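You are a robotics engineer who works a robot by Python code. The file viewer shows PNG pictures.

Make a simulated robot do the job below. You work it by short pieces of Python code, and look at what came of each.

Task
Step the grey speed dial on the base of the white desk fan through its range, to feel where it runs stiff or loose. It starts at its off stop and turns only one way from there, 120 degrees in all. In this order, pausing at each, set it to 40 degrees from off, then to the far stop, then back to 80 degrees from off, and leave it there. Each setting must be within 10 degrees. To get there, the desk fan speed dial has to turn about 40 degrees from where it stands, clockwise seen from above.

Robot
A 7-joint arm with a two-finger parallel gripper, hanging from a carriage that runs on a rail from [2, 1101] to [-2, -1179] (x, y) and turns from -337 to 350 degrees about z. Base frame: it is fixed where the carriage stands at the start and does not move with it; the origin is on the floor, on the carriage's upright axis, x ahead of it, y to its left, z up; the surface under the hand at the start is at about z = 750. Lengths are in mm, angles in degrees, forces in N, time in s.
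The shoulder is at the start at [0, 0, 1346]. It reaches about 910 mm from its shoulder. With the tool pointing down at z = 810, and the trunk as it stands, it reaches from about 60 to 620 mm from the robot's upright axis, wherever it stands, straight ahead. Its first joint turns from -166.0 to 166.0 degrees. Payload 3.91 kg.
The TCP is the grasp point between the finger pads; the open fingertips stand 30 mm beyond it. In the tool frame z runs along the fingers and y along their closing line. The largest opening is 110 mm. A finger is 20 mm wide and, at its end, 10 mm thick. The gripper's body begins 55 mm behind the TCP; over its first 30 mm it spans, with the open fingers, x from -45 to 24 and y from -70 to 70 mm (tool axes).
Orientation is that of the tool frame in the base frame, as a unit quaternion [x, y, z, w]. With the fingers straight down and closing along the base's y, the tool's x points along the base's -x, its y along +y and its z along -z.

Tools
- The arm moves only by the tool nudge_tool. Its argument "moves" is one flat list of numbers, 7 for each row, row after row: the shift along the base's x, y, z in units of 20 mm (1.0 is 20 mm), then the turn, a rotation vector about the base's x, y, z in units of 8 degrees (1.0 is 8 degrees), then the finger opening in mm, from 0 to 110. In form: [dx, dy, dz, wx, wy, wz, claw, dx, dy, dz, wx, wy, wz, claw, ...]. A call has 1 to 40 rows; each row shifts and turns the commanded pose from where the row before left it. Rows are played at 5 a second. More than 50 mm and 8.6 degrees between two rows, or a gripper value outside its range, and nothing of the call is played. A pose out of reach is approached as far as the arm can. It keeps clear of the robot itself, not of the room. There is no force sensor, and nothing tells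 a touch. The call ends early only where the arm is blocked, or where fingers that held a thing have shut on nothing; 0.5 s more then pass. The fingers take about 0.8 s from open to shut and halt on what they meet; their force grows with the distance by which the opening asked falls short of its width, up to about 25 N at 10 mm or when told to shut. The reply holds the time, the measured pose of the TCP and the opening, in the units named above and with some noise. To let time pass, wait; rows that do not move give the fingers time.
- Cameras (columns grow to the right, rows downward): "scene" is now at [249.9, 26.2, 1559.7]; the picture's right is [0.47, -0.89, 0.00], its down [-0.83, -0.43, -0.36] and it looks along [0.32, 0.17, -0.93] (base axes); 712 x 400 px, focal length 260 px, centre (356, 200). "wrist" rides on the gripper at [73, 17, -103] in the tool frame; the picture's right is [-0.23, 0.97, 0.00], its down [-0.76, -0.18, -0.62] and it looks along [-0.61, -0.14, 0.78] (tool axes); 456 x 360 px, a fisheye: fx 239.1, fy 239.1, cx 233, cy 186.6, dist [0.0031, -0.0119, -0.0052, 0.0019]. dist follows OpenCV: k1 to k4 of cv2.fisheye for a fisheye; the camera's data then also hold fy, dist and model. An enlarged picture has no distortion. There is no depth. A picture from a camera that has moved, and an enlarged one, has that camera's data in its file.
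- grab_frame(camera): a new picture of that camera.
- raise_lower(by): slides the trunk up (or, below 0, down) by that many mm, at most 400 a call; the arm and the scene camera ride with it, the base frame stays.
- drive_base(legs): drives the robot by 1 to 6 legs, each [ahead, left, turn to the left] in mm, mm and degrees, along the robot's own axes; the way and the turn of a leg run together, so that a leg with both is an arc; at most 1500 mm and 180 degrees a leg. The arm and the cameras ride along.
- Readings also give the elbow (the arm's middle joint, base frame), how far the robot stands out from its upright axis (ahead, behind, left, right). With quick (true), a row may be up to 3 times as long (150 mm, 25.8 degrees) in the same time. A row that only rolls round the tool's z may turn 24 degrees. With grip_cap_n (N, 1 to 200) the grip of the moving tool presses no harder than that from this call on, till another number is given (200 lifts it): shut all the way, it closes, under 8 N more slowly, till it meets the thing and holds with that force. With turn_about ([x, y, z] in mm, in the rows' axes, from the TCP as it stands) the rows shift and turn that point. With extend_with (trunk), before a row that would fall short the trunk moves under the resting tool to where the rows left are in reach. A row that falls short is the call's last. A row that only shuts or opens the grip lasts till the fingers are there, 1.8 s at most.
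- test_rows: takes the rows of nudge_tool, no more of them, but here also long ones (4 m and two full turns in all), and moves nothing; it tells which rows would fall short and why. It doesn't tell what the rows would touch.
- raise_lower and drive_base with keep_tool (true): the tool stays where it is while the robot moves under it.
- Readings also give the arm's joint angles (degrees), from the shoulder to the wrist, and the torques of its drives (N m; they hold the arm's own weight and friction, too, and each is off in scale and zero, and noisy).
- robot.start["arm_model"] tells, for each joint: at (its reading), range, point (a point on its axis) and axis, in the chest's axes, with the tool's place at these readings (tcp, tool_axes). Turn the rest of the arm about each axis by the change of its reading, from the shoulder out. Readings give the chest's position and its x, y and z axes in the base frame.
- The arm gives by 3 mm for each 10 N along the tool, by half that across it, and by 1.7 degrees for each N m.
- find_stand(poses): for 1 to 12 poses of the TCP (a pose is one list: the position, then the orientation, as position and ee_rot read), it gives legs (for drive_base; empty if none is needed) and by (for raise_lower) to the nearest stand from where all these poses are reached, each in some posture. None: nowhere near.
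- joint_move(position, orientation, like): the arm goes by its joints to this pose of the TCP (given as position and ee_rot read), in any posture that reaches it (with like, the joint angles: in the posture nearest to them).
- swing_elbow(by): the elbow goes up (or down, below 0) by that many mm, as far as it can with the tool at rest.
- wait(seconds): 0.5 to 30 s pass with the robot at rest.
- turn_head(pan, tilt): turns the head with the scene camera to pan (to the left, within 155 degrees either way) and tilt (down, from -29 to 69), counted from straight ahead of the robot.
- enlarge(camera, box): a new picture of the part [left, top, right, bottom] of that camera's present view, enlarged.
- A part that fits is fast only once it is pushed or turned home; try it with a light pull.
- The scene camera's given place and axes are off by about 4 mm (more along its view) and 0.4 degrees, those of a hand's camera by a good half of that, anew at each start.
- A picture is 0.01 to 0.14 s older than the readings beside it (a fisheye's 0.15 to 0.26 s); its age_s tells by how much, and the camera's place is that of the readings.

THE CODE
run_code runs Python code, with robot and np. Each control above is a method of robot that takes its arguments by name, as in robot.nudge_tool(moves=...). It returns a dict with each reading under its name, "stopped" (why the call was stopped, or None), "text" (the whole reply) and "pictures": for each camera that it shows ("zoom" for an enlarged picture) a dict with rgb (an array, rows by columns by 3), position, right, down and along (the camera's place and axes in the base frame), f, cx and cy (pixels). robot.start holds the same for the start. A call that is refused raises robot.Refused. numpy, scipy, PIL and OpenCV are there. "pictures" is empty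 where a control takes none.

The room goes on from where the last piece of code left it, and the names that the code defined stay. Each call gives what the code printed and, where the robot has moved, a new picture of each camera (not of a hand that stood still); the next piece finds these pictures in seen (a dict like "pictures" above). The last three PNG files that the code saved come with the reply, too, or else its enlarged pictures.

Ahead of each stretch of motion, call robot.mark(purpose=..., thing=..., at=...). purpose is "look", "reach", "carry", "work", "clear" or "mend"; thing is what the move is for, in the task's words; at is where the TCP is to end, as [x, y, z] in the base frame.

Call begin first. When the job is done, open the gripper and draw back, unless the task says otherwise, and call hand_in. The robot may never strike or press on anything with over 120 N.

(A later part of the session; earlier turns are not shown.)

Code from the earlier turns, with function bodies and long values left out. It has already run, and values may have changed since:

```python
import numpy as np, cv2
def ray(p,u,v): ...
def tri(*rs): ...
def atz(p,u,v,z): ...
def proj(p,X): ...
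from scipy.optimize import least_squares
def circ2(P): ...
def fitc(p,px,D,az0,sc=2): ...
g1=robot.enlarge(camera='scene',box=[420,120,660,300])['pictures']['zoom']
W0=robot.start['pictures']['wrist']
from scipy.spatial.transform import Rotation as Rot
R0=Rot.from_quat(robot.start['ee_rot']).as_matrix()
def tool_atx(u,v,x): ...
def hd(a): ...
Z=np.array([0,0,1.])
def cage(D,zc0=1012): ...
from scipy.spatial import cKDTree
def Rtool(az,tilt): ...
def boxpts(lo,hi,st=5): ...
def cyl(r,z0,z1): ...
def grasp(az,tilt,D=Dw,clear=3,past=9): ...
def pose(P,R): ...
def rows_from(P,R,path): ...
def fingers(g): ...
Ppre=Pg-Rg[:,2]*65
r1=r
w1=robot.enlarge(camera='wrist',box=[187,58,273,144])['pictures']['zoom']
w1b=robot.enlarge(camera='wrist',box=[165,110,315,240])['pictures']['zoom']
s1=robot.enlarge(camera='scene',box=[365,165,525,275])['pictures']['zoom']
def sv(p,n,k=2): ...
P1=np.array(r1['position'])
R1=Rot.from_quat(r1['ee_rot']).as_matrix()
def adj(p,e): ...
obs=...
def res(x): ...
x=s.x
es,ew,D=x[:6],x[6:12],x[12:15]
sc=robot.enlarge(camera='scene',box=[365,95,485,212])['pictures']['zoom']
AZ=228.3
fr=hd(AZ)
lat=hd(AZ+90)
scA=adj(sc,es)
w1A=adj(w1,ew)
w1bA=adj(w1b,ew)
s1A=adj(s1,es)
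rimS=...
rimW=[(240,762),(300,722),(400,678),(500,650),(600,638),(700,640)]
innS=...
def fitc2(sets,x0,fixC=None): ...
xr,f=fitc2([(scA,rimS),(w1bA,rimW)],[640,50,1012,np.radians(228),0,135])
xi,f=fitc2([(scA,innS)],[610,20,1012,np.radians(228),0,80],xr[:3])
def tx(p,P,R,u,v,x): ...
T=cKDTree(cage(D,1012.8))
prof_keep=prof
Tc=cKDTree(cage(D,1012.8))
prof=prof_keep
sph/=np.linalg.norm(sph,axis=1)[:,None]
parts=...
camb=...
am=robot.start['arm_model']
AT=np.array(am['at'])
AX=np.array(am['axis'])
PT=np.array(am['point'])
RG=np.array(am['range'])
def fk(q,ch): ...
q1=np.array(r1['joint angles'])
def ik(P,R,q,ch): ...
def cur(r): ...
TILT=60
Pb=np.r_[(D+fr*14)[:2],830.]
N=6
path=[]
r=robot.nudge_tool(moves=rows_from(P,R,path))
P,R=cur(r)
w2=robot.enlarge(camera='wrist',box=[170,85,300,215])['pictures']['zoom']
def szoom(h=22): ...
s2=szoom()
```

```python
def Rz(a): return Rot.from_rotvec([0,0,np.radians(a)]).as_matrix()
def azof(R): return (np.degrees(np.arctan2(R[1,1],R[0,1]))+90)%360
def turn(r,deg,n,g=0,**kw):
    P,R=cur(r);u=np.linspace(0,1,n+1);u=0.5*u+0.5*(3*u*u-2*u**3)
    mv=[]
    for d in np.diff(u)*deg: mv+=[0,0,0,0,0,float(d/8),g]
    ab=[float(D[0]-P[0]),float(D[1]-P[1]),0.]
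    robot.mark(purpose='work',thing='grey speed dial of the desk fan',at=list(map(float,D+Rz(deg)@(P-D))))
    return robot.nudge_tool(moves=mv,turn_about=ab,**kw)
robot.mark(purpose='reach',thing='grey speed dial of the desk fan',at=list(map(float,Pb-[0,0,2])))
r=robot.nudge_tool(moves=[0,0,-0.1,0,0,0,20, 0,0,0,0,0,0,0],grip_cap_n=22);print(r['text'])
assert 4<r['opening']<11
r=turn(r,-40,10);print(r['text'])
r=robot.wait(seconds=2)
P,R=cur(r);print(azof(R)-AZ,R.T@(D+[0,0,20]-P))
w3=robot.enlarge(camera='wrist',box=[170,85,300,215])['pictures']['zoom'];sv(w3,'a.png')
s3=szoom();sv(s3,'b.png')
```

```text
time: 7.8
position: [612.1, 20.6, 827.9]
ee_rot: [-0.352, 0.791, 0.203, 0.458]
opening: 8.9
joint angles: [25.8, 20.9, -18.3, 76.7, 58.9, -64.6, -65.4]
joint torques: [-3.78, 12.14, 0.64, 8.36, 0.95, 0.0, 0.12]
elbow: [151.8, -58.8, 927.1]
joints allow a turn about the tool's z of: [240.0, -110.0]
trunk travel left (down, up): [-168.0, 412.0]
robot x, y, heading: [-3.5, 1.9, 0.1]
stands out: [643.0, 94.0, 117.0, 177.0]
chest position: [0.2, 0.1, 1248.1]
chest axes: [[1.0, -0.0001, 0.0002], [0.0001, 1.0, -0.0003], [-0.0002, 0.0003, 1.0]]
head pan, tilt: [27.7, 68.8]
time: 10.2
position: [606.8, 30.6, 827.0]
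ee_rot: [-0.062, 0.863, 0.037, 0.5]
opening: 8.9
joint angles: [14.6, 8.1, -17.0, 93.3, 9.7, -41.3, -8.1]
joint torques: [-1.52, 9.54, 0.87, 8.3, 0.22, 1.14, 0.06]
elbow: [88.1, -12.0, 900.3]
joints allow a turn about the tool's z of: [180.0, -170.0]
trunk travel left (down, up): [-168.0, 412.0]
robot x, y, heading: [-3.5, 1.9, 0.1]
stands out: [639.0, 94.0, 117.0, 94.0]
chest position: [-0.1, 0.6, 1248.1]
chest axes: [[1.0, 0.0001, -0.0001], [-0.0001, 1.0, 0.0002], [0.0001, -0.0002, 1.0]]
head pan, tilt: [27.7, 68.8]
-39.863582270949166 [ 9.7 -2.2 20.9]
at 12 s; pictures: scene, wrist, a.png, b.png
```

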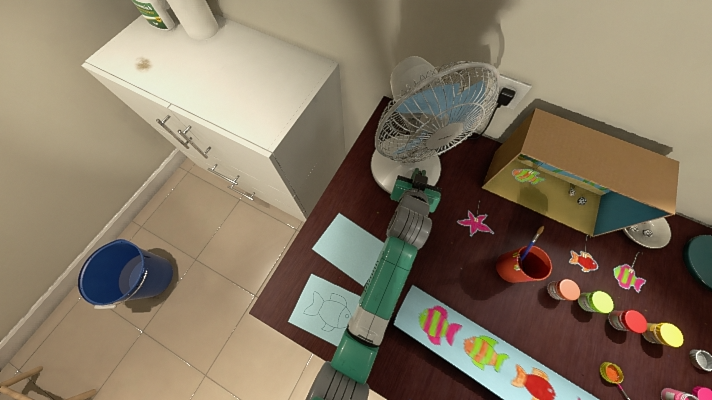

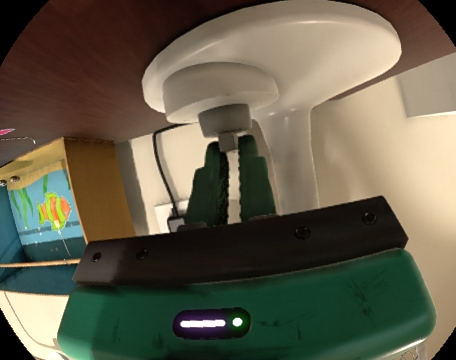

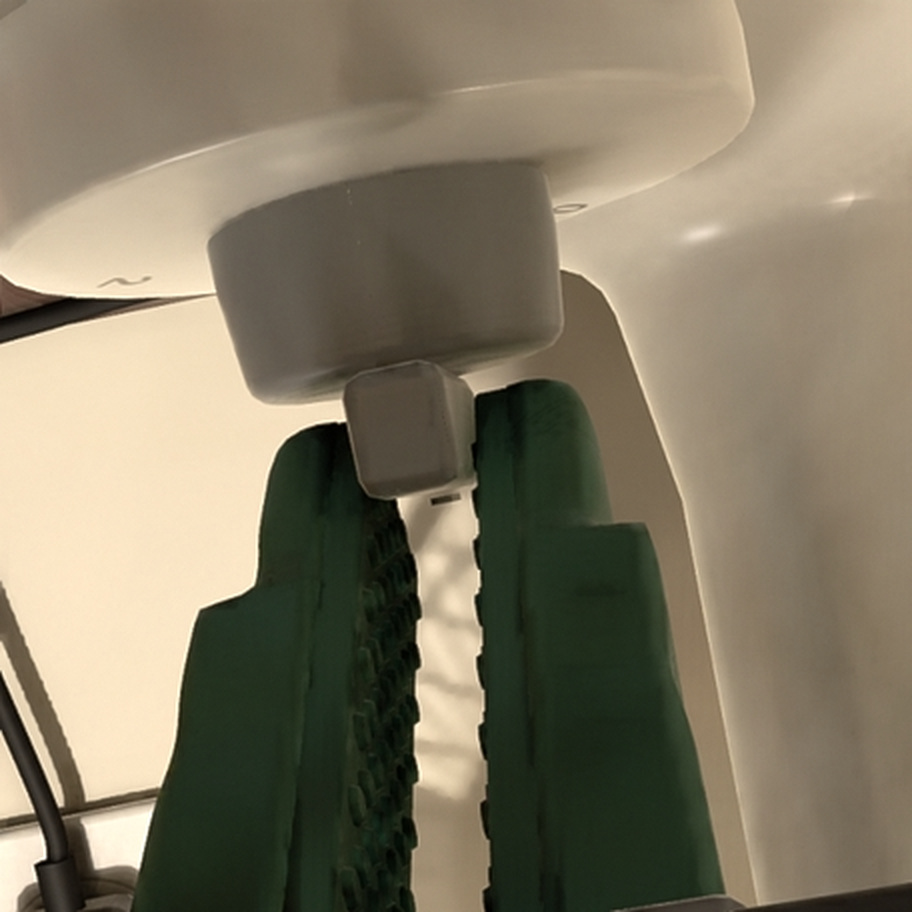

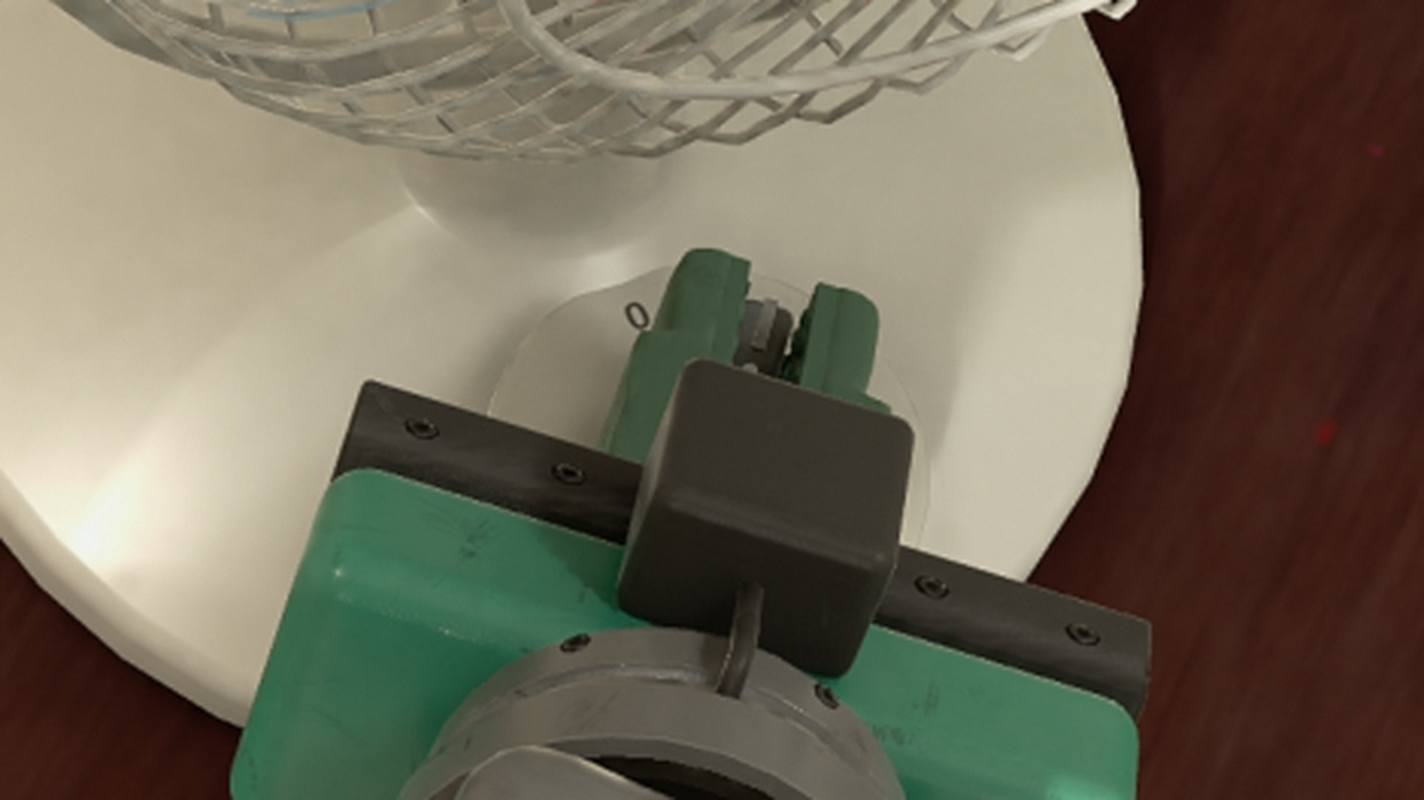

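```python
def hubfit(p,px):
    q=adj(p,ew)
    def f(c):
        out=[]
        for u,v,rad in px:
            o,d=ray(q,u/2,v/2);t=((c-o[:2])@d[:2])/(d[:2]@d[:2]);out.append(np.linalg.norm((o+t*d)[:2]-c)-rad)
        return out
    return least_squares(f,D[:2]).x
print(hubfit(w1,[(320,610,15.1),(646,545,15.1)]),hubfit(w2,[(217,310,15.1),(549,238,15.1)]),hubfit(w3,[(224,320,15.1),(559,250,15.1)]))
D[:2]=[621.3,31.2]
P,R=cur(r);a0=azof(R);a1=AZ+24
N=12;path=[(P,R,36)]
off=P-np.r_[(D+hd(a0)*14)[:2],P[2]]
for i in range(1,N+1):
    u=i/N;u=0.5*u+0.5*(3*u*u-2*u**3);a=a0+(a1-a0)*u
    path.append((np.r_[(D+hd(a)*(14+3*u))[:2],P[2]+(814.5-P[2])*u**1.5]+off*(1-u),Rtool(a,TILT),44))
Hall=np.vstack(list(parts.values())+[camb]);br=np.array([[577,-257,910],[494,-229,908],[700,-150,910]])
print([ (round(T.query(Q+Hall@Rq.T)[0].min()),round(cKDTree(Q+Hall@Rq.T).query(br)[0].min())) for Q,Rq,g in path])
mv=rows_from(P,R,path)
fut=[(np.r_[(D+hd(a)*17)[:2],814.5],Rtool(a,TILT),44) for a in np.linspace(a1,a1-83,15)[1:]]
print([ (round(T.query(Q+Hall@Rq.T)[0].min()),round(Tc.query(Q+Hall@Rq.T)[0].min())) for Q,Rq,g in fut])
t=robot.test_rows(moves=rows_from(P,R,path+fut))['text'];print(t)
```

```text
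[620.4  30.6] [619.3  28.9] [617.8  29.2]
[(24, 172), (25, 168), (28, 163), (31, 145), (34, 125), (37, 105), (40, 85), (43, 67), (43, 53), (42, 45), (41, 43), (41, 44), (40, 48)]
[(42, 23), (44, 26), (46, 28), (47, 30), (46, 29), (44, 26), (42, 23), (40, 20), (37, 16), (34, 13), (31, 8), (28, 5), (25, 3), (22, 2)]
every row is in reach
at 12 s; pictures: scene, wrist
```

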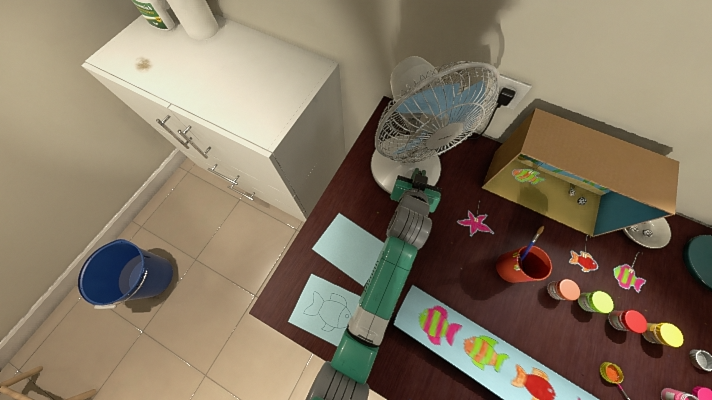

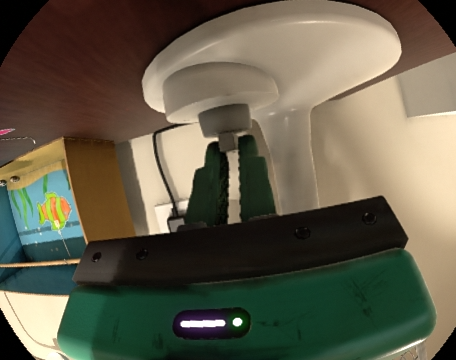

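```python
print(P,R.T@(np.array(w3['position'])-P))
for i in range(4):
    g=robot.grab_frame(camera='wrist');p=g['pictures']['wrist'];print({k:v for k,v in g.items() if k not in('pictures',)},R.T@(np.array(p['position'])-P),1000*R.T@p['along'])
print(R1.T@(np.array(w1['position'])-P1),1000*R1.T@w1['along'])
print(r['text'])
print(fk(np.array(r['joint angles']),np.array(r['chest position']))[0])
```

```text
[606.8  30.6 827. ] [  72.1   14.9 -103.9]
{'stopped': None, 'text': 'taken', 'taken': ''} [  72.1   14.9 -103.9] [-606.9 -144.8  781.5]
{'stopped': None, 'text': 'taken', 'taken': ''} [  72.1   14.9 -103.9] [-606.9 -144.8  781.5]
{'stopped': None, 'text': 'taken', 'taken': ''} [  72.1   14.9 -103.9] [-606.9 -144.8  781.5]
{'stopped': None, 'text': 'taken', 'taken': ''} [  72.1   14.9 -103.9] [-606.9 -144.8  781.5]
[  74.3   18.9 -103. ] [-607.1 -140.6  782. ]
time: 12.2
position: [606.8, 30.6, 827.0]
ee_rot: [-0.063, 0.863, 0.038, 0.5]
opening: 8.9
joint angles: [14.6, 8.1, -17.0, 93.3, 9.9, -41.2, -8.3]
joint torques: [-0.75, 10.14, 1.51, 8.05, -0.08, 0.94, 0.1]
elbow: [88.1, -12.0, 900.3]
trunk travel left (down, up): [-168.0, 412.0]
robot x, y, heading: [-3.5, 1.9, 0.1]
stands out: [639.0, 94.0, 117.0, 94.0]
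chest position: [-0.1, 0.6, 1248.1]
chest axes: [[1.0, 0.0, -0.0001], [0.0, 1.0, 0.0002], [0.0001, -0.0002, 1.0]]
head pan, tilt: [27.7, 68.8]
[606.4  30.4 828.4]
at 12 s; pictures: none, as the robot has not moved
```

```python
def cA(p): return np.stack([p['right'],p['down'],p['along']],1)
Rct=Rot.from_matrix([R0.T@cA(W0),R1.T@cA(w1),R.T@cA(w3)]).mean().as_matrix()
def campose(p):
    Rr=Rot.from_matrix(cA(p)@Rct.T).as_matrix();return np.array(p['position'])-Rr@[73.2,16.8,-103],Rr
P0,R0=campose(W0);P1,R1=campose(w1)
obs['2']+=[(w2,'w',86,236),(w3,'w',124,281),(s2,'s',874,485)];obs['1']+=[(w2,'w',172,274)];obs['0']+=[(w3,'w',569,208),(s3,'s',637,315)]
s=least_squares(res,x);x=s.x
np.set_printoptions(precision=2,suppress=True)
print(s.cost,len(s.fun),x[:6],x[6:12],x[12:19]);es,ew,D=x[:6].copy(),x[6:12].copy(),x[12:15].copy()
print(hubfit(w1,[(320,610,15.1),(646,545,15.1)]),hubfit(w2,[(217,310,15.1),(549,238,15.1)]),hubfit(w3,[(224,320,15.1),(559,250,15.1)]))
for p in (w2,w3):
    Pc,Rc=campose(p);print(Pc,azof(Rc)-AZ,Rc.T@(D+[0,0,20]-Pc))
```

```text
22.242402414527085 173 [-1.38 -3.69 10.26 -0.02 -0.22  0.1 ] [ 0.42 -1.1  -1.85 -0.06 -0.2   0.2 ] [618.63  30.65 787.77  34.26 750.02  29.48   9.1 ]
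[619.94  31.88] [618.74  30.42] [618.37  30.69]
[610.12  21.07 829.68] 0.13846914594807913 [12.6  -0.01 22.04]
[606.87  28.46 828.41] -39.96898175505925 [11.98  0.4  20.63]
at 12 s; pictures: none, as the robot has not moved
```

```python
P,R=campose(w3);a0=azof(R);a1=AZ+27;T2=62
b0=(P-D)@hd(a0)
N=12;path=[(P,R,36)]
off=P-np.r_[(D+hd(a0)*b0)[:2],P[2]]
for i in range(1,N+1):
    u=i/N;u=0.5*u+0.5*(3*u*u-2*u**3);a=a0+(a1-a0)*u
    path.append((np.r_[(D+hd(a)*(b0+(17-b0)*u))[:2],P[2]+(813.7-P[2])*u**1.5]+off*(1-u),Rtool(a,60+(T2-60)*u),44))
cl=[ (round(T.query(Q+Hall@Rq.T)[0].min()),round(cKDTree(Q+Hall@Rq.T).query(br)[0].min())) for Q,Rq,g in path];print(cl)
fut=[(np.r_[(D+hd(a)*17)[:2],813.7],Rtool(a,T2),44) for a in np.linspace(a1,a1-83,15)[1:]]
print([ (round(T.query(Q+Hall@Rq.T)[0].min()),round(Tc.query(Q+Hall@Rq.T)[0].min())) for Q,Rq,g in fut])
t=robot.test_rows(moves=rows_from(P,R,path+fut))['text'];print(t)
assert 'every row' in t and np.min(cl)>18
robot.mark(purpose='reach',thing='grey speed dial of the desk fan',at=list(map(float,path[-1][0])))
r=robot.nudge_tool(moves=rows_from(P,R,path));print(r['text'])
w4=robot.enlarge(camera='wrist',box=[170,100,300,230])['pictures']['zoom'];sv(w4,'a.png')
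s4=szoom();sv(s4,'b.png')
Pc,Rc=campose(w4);print(Pc,path[-1][0],azof(Rc)-AZ,Rc.T@(D+[0,0,10]-Pc))
```

```text
[(24, 171), (26, 167), (29, 161), (32, 142), (36, 122), (40, 100), (43, 79), (46, 60), (46, 46), (45, 39), (45, 38), (44, 42), (43, 43)]
[(46, 26), (48, 29), (50, 32), (51, 34), (52, 34), (50, 32), (49, 29), (46, 26), (44, 23), (41, 19), (38, 15), (35, 11), (31, 8), (28, 6)]
every row is in reach
time: 15.5
position: [613.4, 14.8, 812.9]
ee_rot: [-0.522, 0.681, 0.314, 0.406]
opening: 43.4
joint angles: [23.1, 40.3, -18.3, 42.1, 74.5, -82.4, -95.8]
joint torques: [-1.36, 17.08, 1.26, 7.69, 0.94, -0.1, 0.08]
elbow: [241.5, -89.9, 999.5]
joints allow a turn about the tool's z of: [270.0, -70.0]
trunk travel left (down, up): [-168.0, 412.0]
robot x, y, heading: [-3.5, 1.9, 0.1]
stands out: [659.0, 98.0, 117.0, 221.0]
chest position: [-0.2, 0.4, 1248.1]
chest axes: [[1.0, 0.0, -0.0002], [0.0, 1.0, 0.0], [0.0002, 0.0, 1.0]]
head pan, tilt: [27.7, 68.8]
[613.77  14.2  814.13] [614.32  14.21 813.7 ] 26.925591190189778 [ 6.35 -0.57 22.84]
at 16 s; pictures: scene, wrist, a.png, b.png
```

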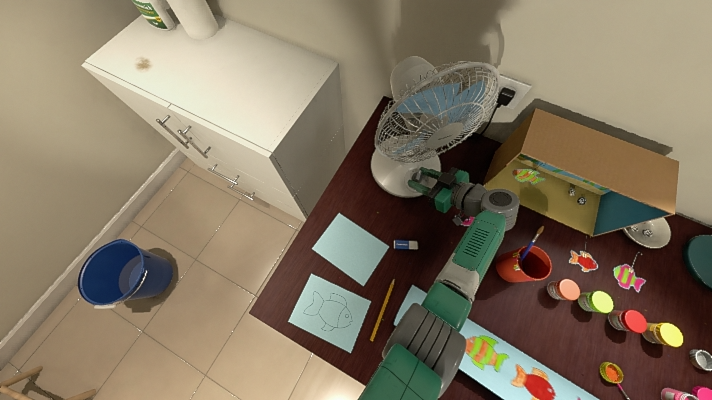

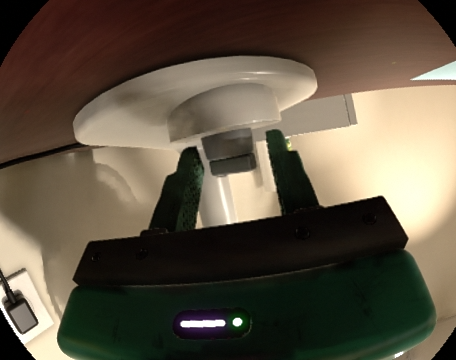

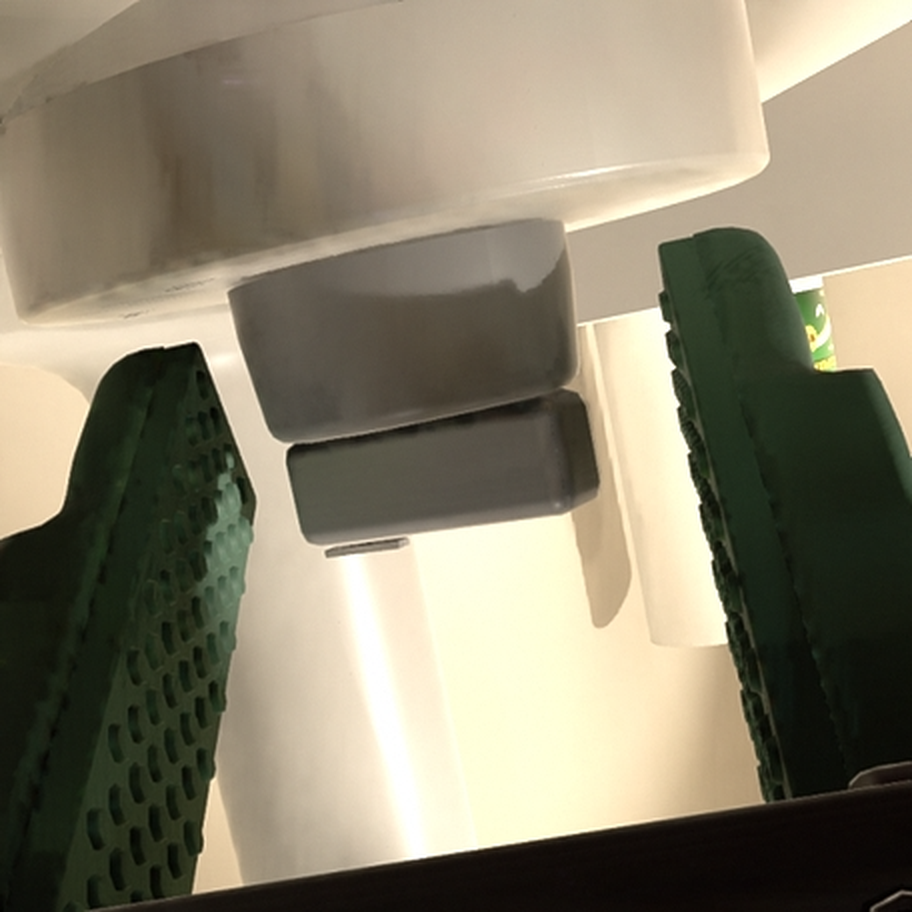

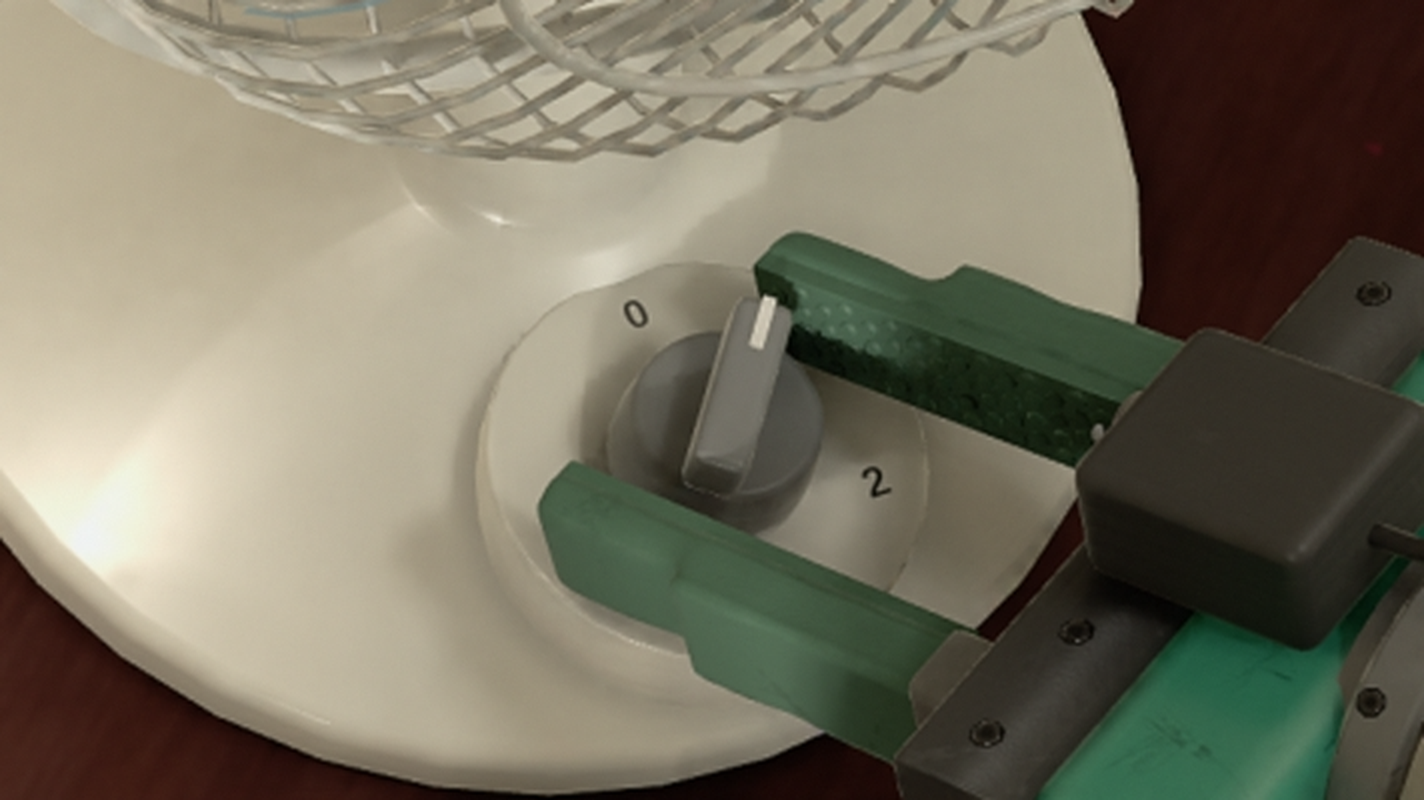

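```python
def dialang(p,a,b):
    q=adj(p,es);d=atz(q,a[0]/2,a[1]/2,D[2]+27)-atz(q,b[0]/2,b[1]/2,D[2]+27);return (AZ-180-np.degrees(np.arctan2(d[1],d[0])))
print('dial',dialang(s4,(769,297),(757,347)),dialang(s4,(769,297),(723,470)))
c=hubfit(w4,[(250,360,15.1),(573,300,15.1)]);dy=(np.r_[c,0]-Pc)[:2]@Rc[:2,1];print(c,dy)
sh=np.clip(dy,-1.5,1.5)*0.8*Rc[:,1]*[1,1,0]
robot.mark(purpose='reach',thing='grey speed dial of the desk fan',at=list(map(float,Pc+sh)))
r=robot.nudge_tool(moves=[float(sh[0]/20),float(sh[1]/20),0,0,0,0,38, 0,0,0,0,0,0,0],grip_cap_n=16);print(r['text'])
assert 26<r['opening']<33
w5=robot.enlarge(camera='wrist',box=[170,100,300,230])['pictures']['zoom'];sv(w5,'a.png')
def turn2(P,deg,n):
    u=np.linspace(0,1,n+1);u=0.4*u+0.6*(3*u*u-2*u**3)
    mv=[]
    for d in np.diff(u)*deg: mv+=[0,0,0,0,0,float(d/8),0]
    robot.mark(purpose='work',thing='grey speed dial of the desk fan',at=list(map(float,D+Rz(deg)@(P-D))))
    return robot.nudge_tool(moves=mv,turn_about=[float(D[0]-P[0]),float(D[1]-P[1]),0.])
P5,R5=campose(w5);print(P5,R5.T@(D+[0,0,10]-P5))
r=turn2(P5,-82,18);print(r['text'])
r=robot.wait(seconds=2)
w6=robot.enlarge(camera='wrist',box=[170,100,300,230])['pictures']['zoom'];sv(w6,'b.png')
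s6=szoom();sv(s6,'c.png')
P6,R6=campose(w6);print(azof(R6)-azof(R5),R6.T@(D+[0,0,10]-P6))
```

```text
dial 37.43748096764735 38.64079186629
[619.8   31.79] -1.3418388681266138
time: 16.5
position: [616.5, 13.8, 812.4]
ee_rot: [-0.522, 0.681, 0.314, 0.407]
opening: 31.4
joint angles: [22.9, 40.6, -18.2, 41.5, 74.5, -82.1, -96.0]
joint torques: [-2.46, 14.95, 1.4, 6.4, 0.57, -0.5, -0.06]
elbow: [241.6, -92.3, 1001.4]
joints allow a turn about the tool's z of: [270.0, -70.0]
trunk travel left (down, up): [-168.0, 412.0]
robot x, y, heading: [-3.5, 1.9, 0.1]
stands out: [661.0, 98.0, 117.0, 221.0]
chest position: [0.4, 0.3, 1248.1]
chest axes: [[1.0, 0.0, 0.0004], [0.0, 1.0, -0.0001], [-0.0004, 0.0001, 1.0]]
head pan, tilt: [27.7, 68.8]
[614.77  13.31 813.21] [ 5.28  0.72 22.93]
time: 21.2
position: [603.7, 33.9, 812.4]
ee_rot: [0.049, 0.856, -0.03, 0.514]
opening: 31.4
joint angles: [5.7, 7.0, -14.5, 91.2, -20.2, -38.9, 24.7]
joint torques: [-1.13, 8.57, 1.05, 8.16, -0.48, 0.39, 0.08]
elbow: [80.3, 3.8, 900.2]
joints allow a turn about the tool's z of: [150.0, -200.0]
trunk travel left (down, up): [-168.0, 412.0]
robot x, y, heading: [-3.5, 1.9, 0.1]
stands out: [636.0, 94.0, 117.0, 94.0]
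chest position: [0.4, -0.2, 1247.8]
chest axes: [[1.0, 0.0, 0.0006], [0.0, 1.0, 0.0003], [-0.0006, -0.0003, 1.0]]
head pan, tilt: [27.7, 68.8]
-81.43581282145021 [ 6.74 -0.53 21.87]
at 25 s; pictures: scene, wrist, a.png, b.png, c.png
```

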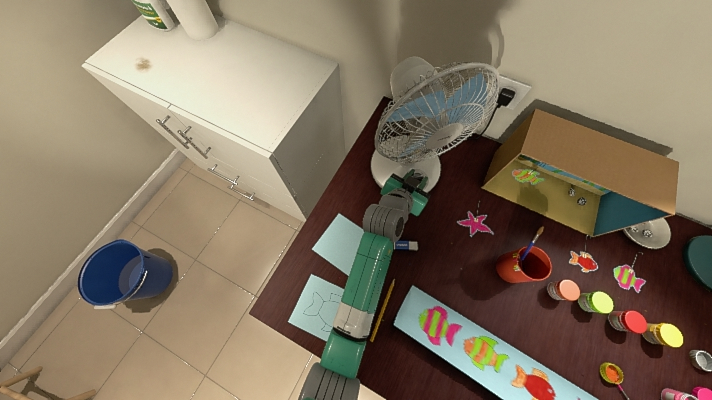

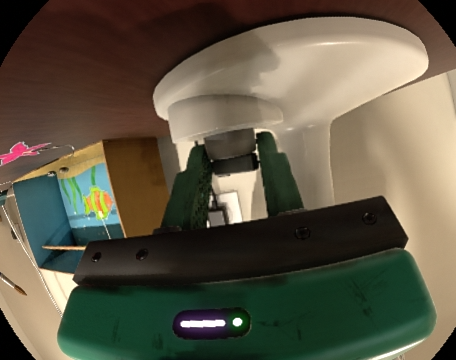

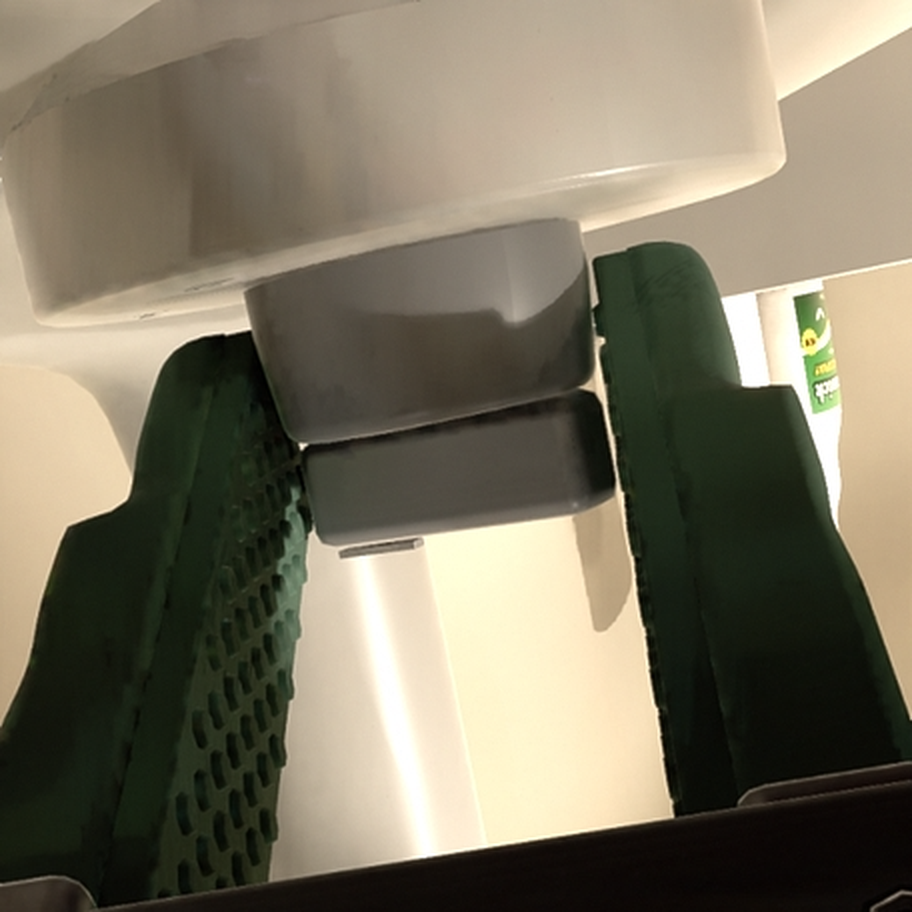

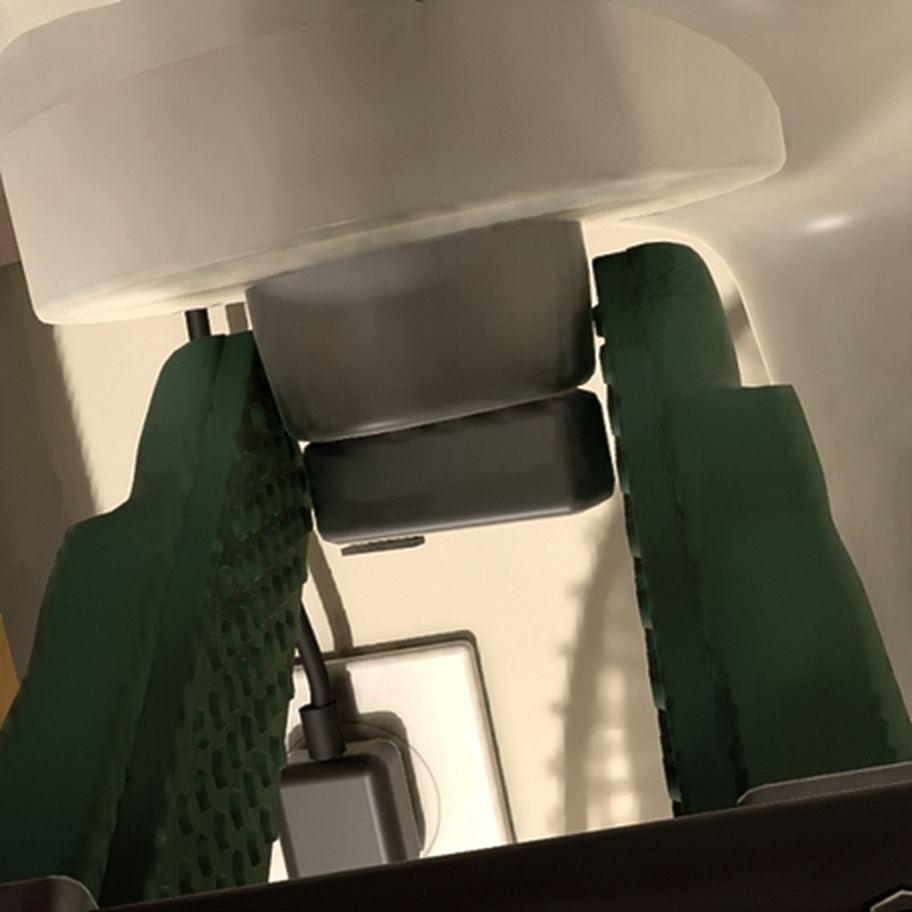

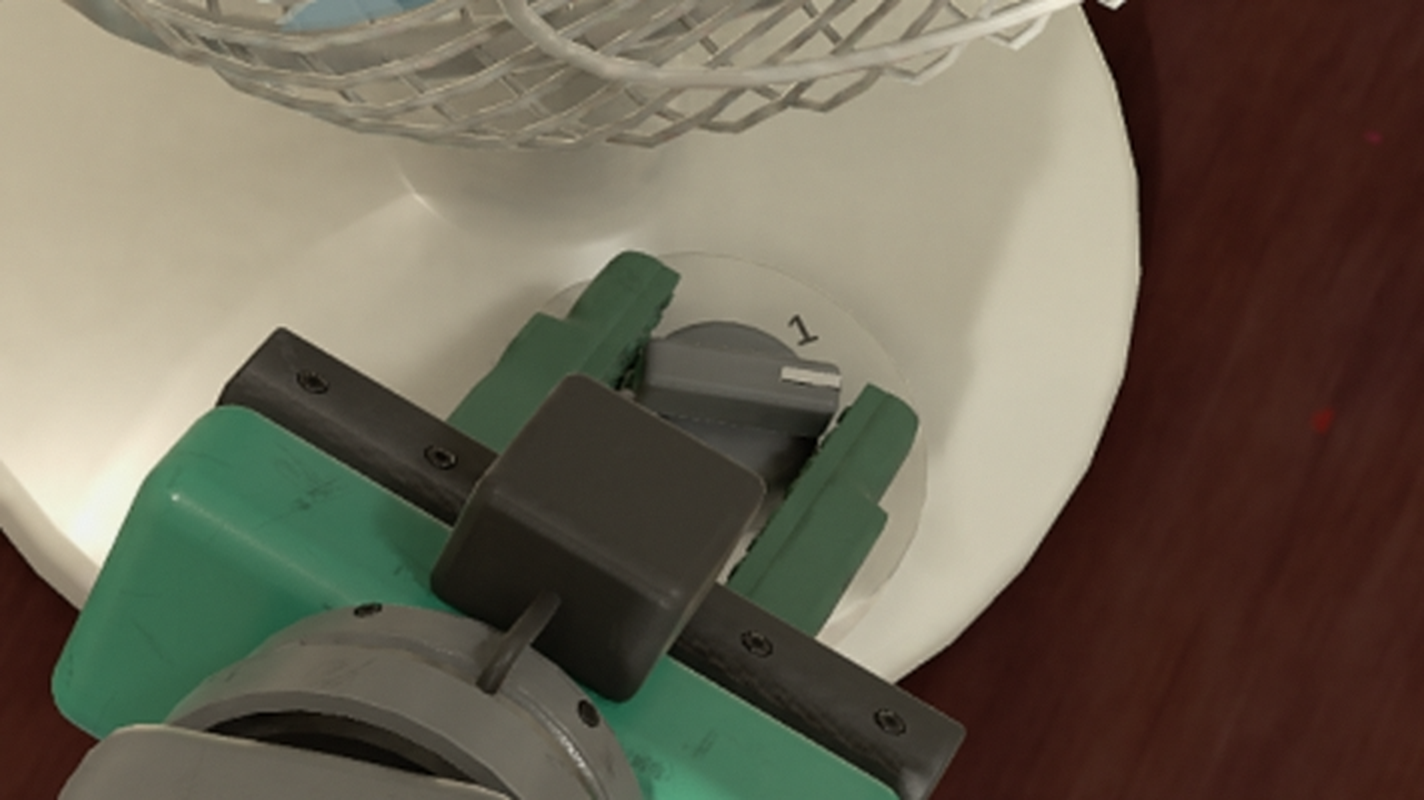

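```python
aa=[dialang(s6,(839,381),(782,374)),dialang(s6,(830,365),(660,339))];print('dial',aa)
assert abs(np.mean(aa)-120)<4
r=turn2(P6,40,10);print(r['text'])
r=robot.wait(seconds=2)
w7=robot.enlarge(camera='wrist',box=[170,100,300,230])['pictures']['zoom'];sv(w7,'a.png')
s7=szoom();sv(s7,'b.png')
P7,R7=campose(w7);print(azof(R7)-azof(R6),R7.T@(D+[0,0,10]-P7))
```

```text
dial [np.float64(118.60084896107902), np.float64(120.54682284701127)]
time: 28.3
position: [605.6, 21.9, 812.2]
ee_rot: [-0.245, 0.82, 0.147, 0.495]
opening: 31.3
joint angles: [22.0, 12.6, -15.1, 84.0, 49.9, -51.4, -55.0]
joint torques: [-3.38, 10.22, 0.01, 8.84, 0.74, 0.27, -0.02]
elbow: [112.5, -33.0, 907.3]
joints allow a turn about the tool's z of: [230.0, -120.0]
trunk travel left (down, up): [-168.0, 412.0]
robot x, y, heading: [-3.5, 1.9, 0.1]
stands out: [645.0, 94.0, 117.0, 143.0]
chest position: [0.2, -0.6, 1247.7]
chest axes: [[1.0, 0.0001, 0.0004], [-0.0001, 1.0, -0.0001], [-0.0004, 0.0001, 1.0]]
head pan, tilt: [27.7, 68.8]
39.527073879821245 [ 6.52  1.3  22.12]
at 33 s; pictures: scene, wrist, a.png, b.png
```

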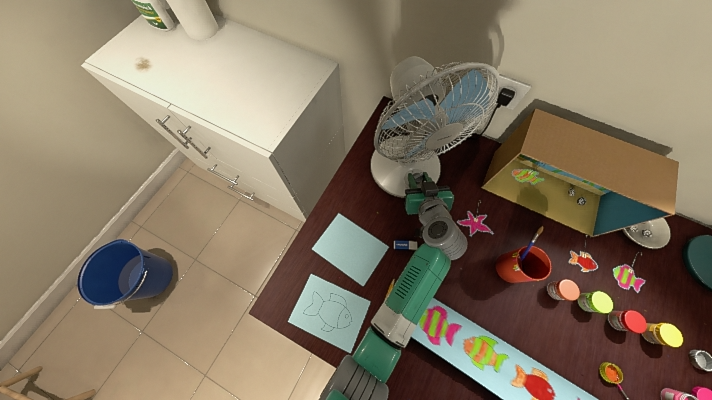

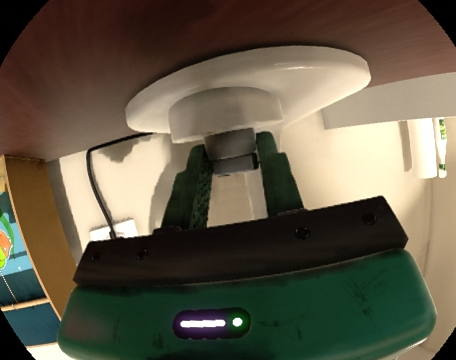

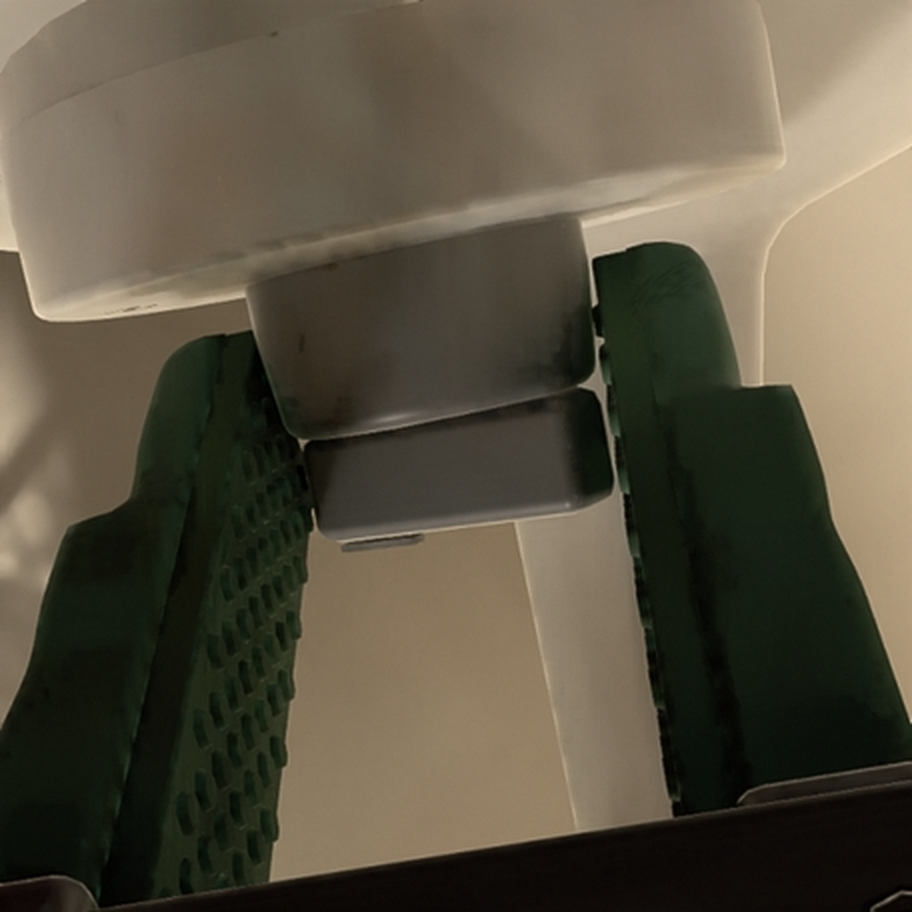

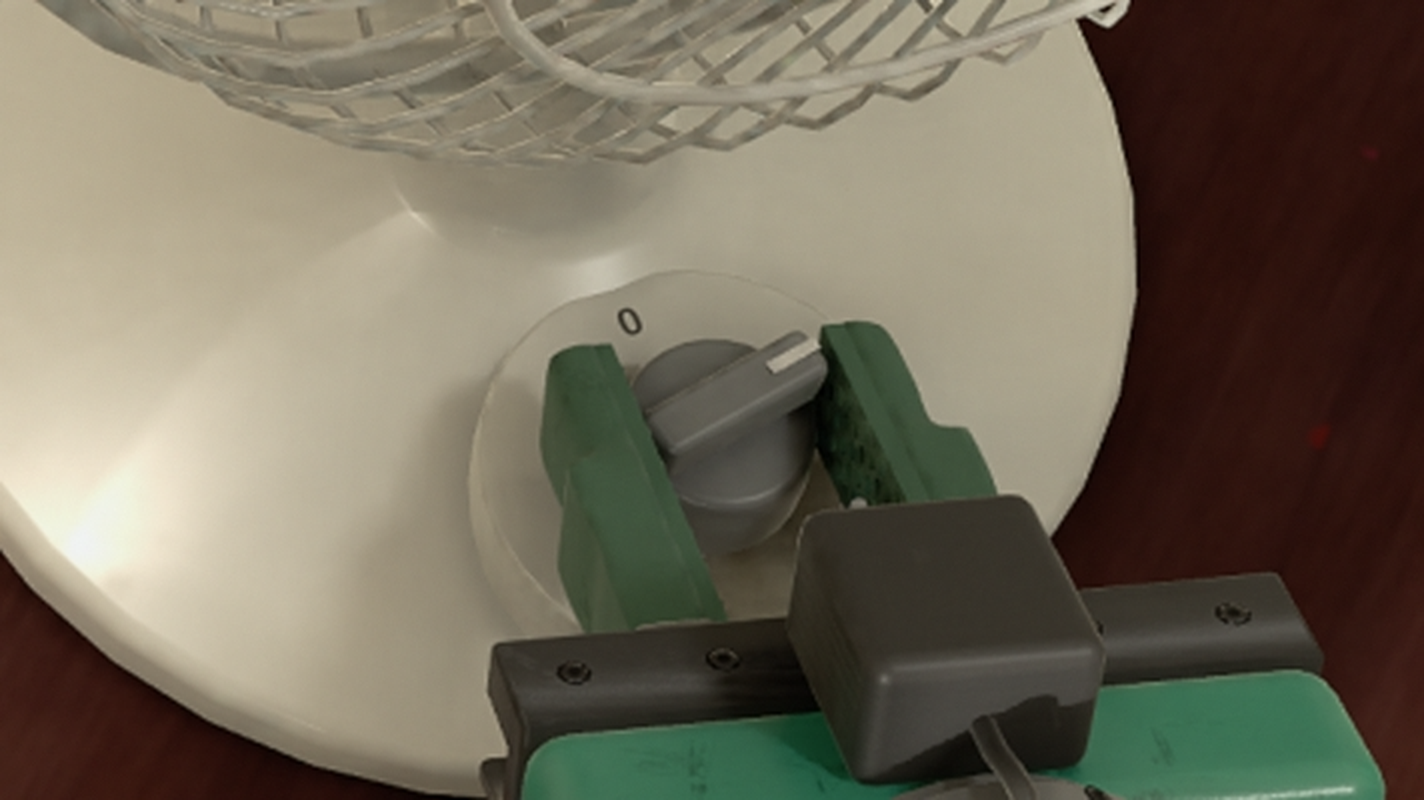

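```python
aa=[dialang(s7,(817,343),(769,368)),dialang(s7,(802,332),(657,411))];print('dial',aa)
assert abs(np.mean(aa)-80)<4
Pe=P7+hd(azof(R7))*95+Z*75
N=7;path=[(P7,R7,50)]
for i in range(1,N+1):
    u=i/N;u=0.4*u+0.6*(3*u*u-2*u**3);path.append((P7+(Pe-P7)*u,R7,min(70,50+5*i)))
cl=[ (round(T.query(Q+Hall@Rq.T)[0].min()),round(cKDTree(Q+Hall@Rq.T).query(br)[0].min())) for Q,Rq,g in path];print(cl)
mv=rows_from(P7,R7,path);t=robot.test_rows(moves=mv)['text'];assert 'every row' in t and np.min(cl)>25
robot.mark(purpose='clear',thing='grey speed dial of the desk fan',at=list(map(float,Pe)))
r=robot.nudge_tool(moves=mv);print(r['text'])
s8=szoom(14);sv(s8,'a.png')
```

```text
dial [np.float64(81.7302905659848), np.float64(80.64346106678425)]
[(48, 102), (53, 100), (62, 98), (74, 98), (88, 102), (103, 108), (116, 102), (124, 99)]
time: 37.0
position: [523.6, -29.0, 888.3]
ee_rot: [-0.245, 0.822, 0.144, 0.494]
opening: 70.2
joint angles: [28.8, 3.5, -10.2, 107.9, 47.7, -69.9, -51.0]
joint torques: [-1.98, 8.48, -0.05, 7.99, 0.78, 0.55, -0.05]
elbow: [52.1, -22.6, 894.2]
joints allow a turn about the tool's z of: [220.0, -120.0]
trunk travel left (down, up): [-168.0, 412.0]
robot x, y, heading: [-3.5, 1.9, 0.1]
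stands out: [574.0, 96.0, 117.0, 193.0]
chest position: [0.4, 0.6, 1247.2]
chest axes: [[1.0, 0.0, -0.0001], [0.0, 1.0, -0.0001], [0.0001, 0.0001, 1.0]]
head pan, tilt: [27.7, 68.8]
at 38 s; pictures: scene, wrist, a.png
```

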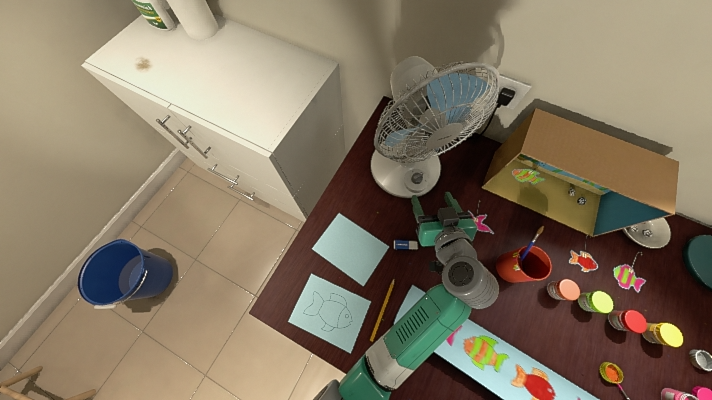

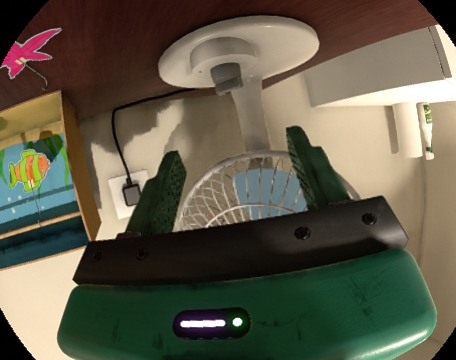

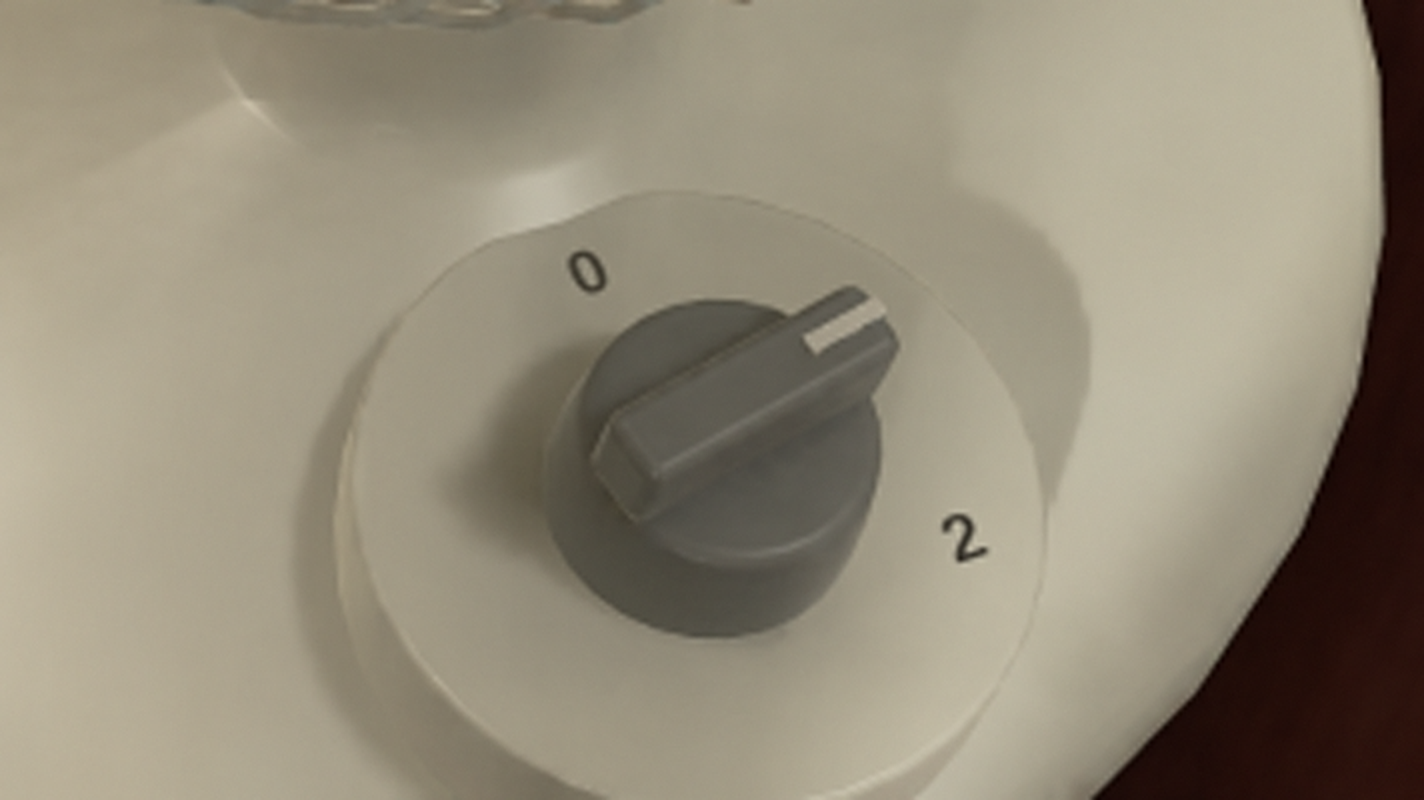

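```python
print('dial',dialang(s8,(881,305),(810,344)),dialang(s8,(881,305),(637,444)))
q=adj(s8,es);print(atz(q,587/2,272/2,D[2]),atz(q,963/2,538/2,D[2]),x[19:].reshape(-1,3)[[0,2]])
```

```text
dial 80.48832494809355 79.62223864455049
[635.59  50.58 787.77] [625.65   6.11 787.77] [[636.46  50.43 788.1 ]
 [626.55   6.2  788.18]]
at 38 s; pictures: none, as the robot has not moved
```

Request:
hand_in()

```text
Handed in.
```

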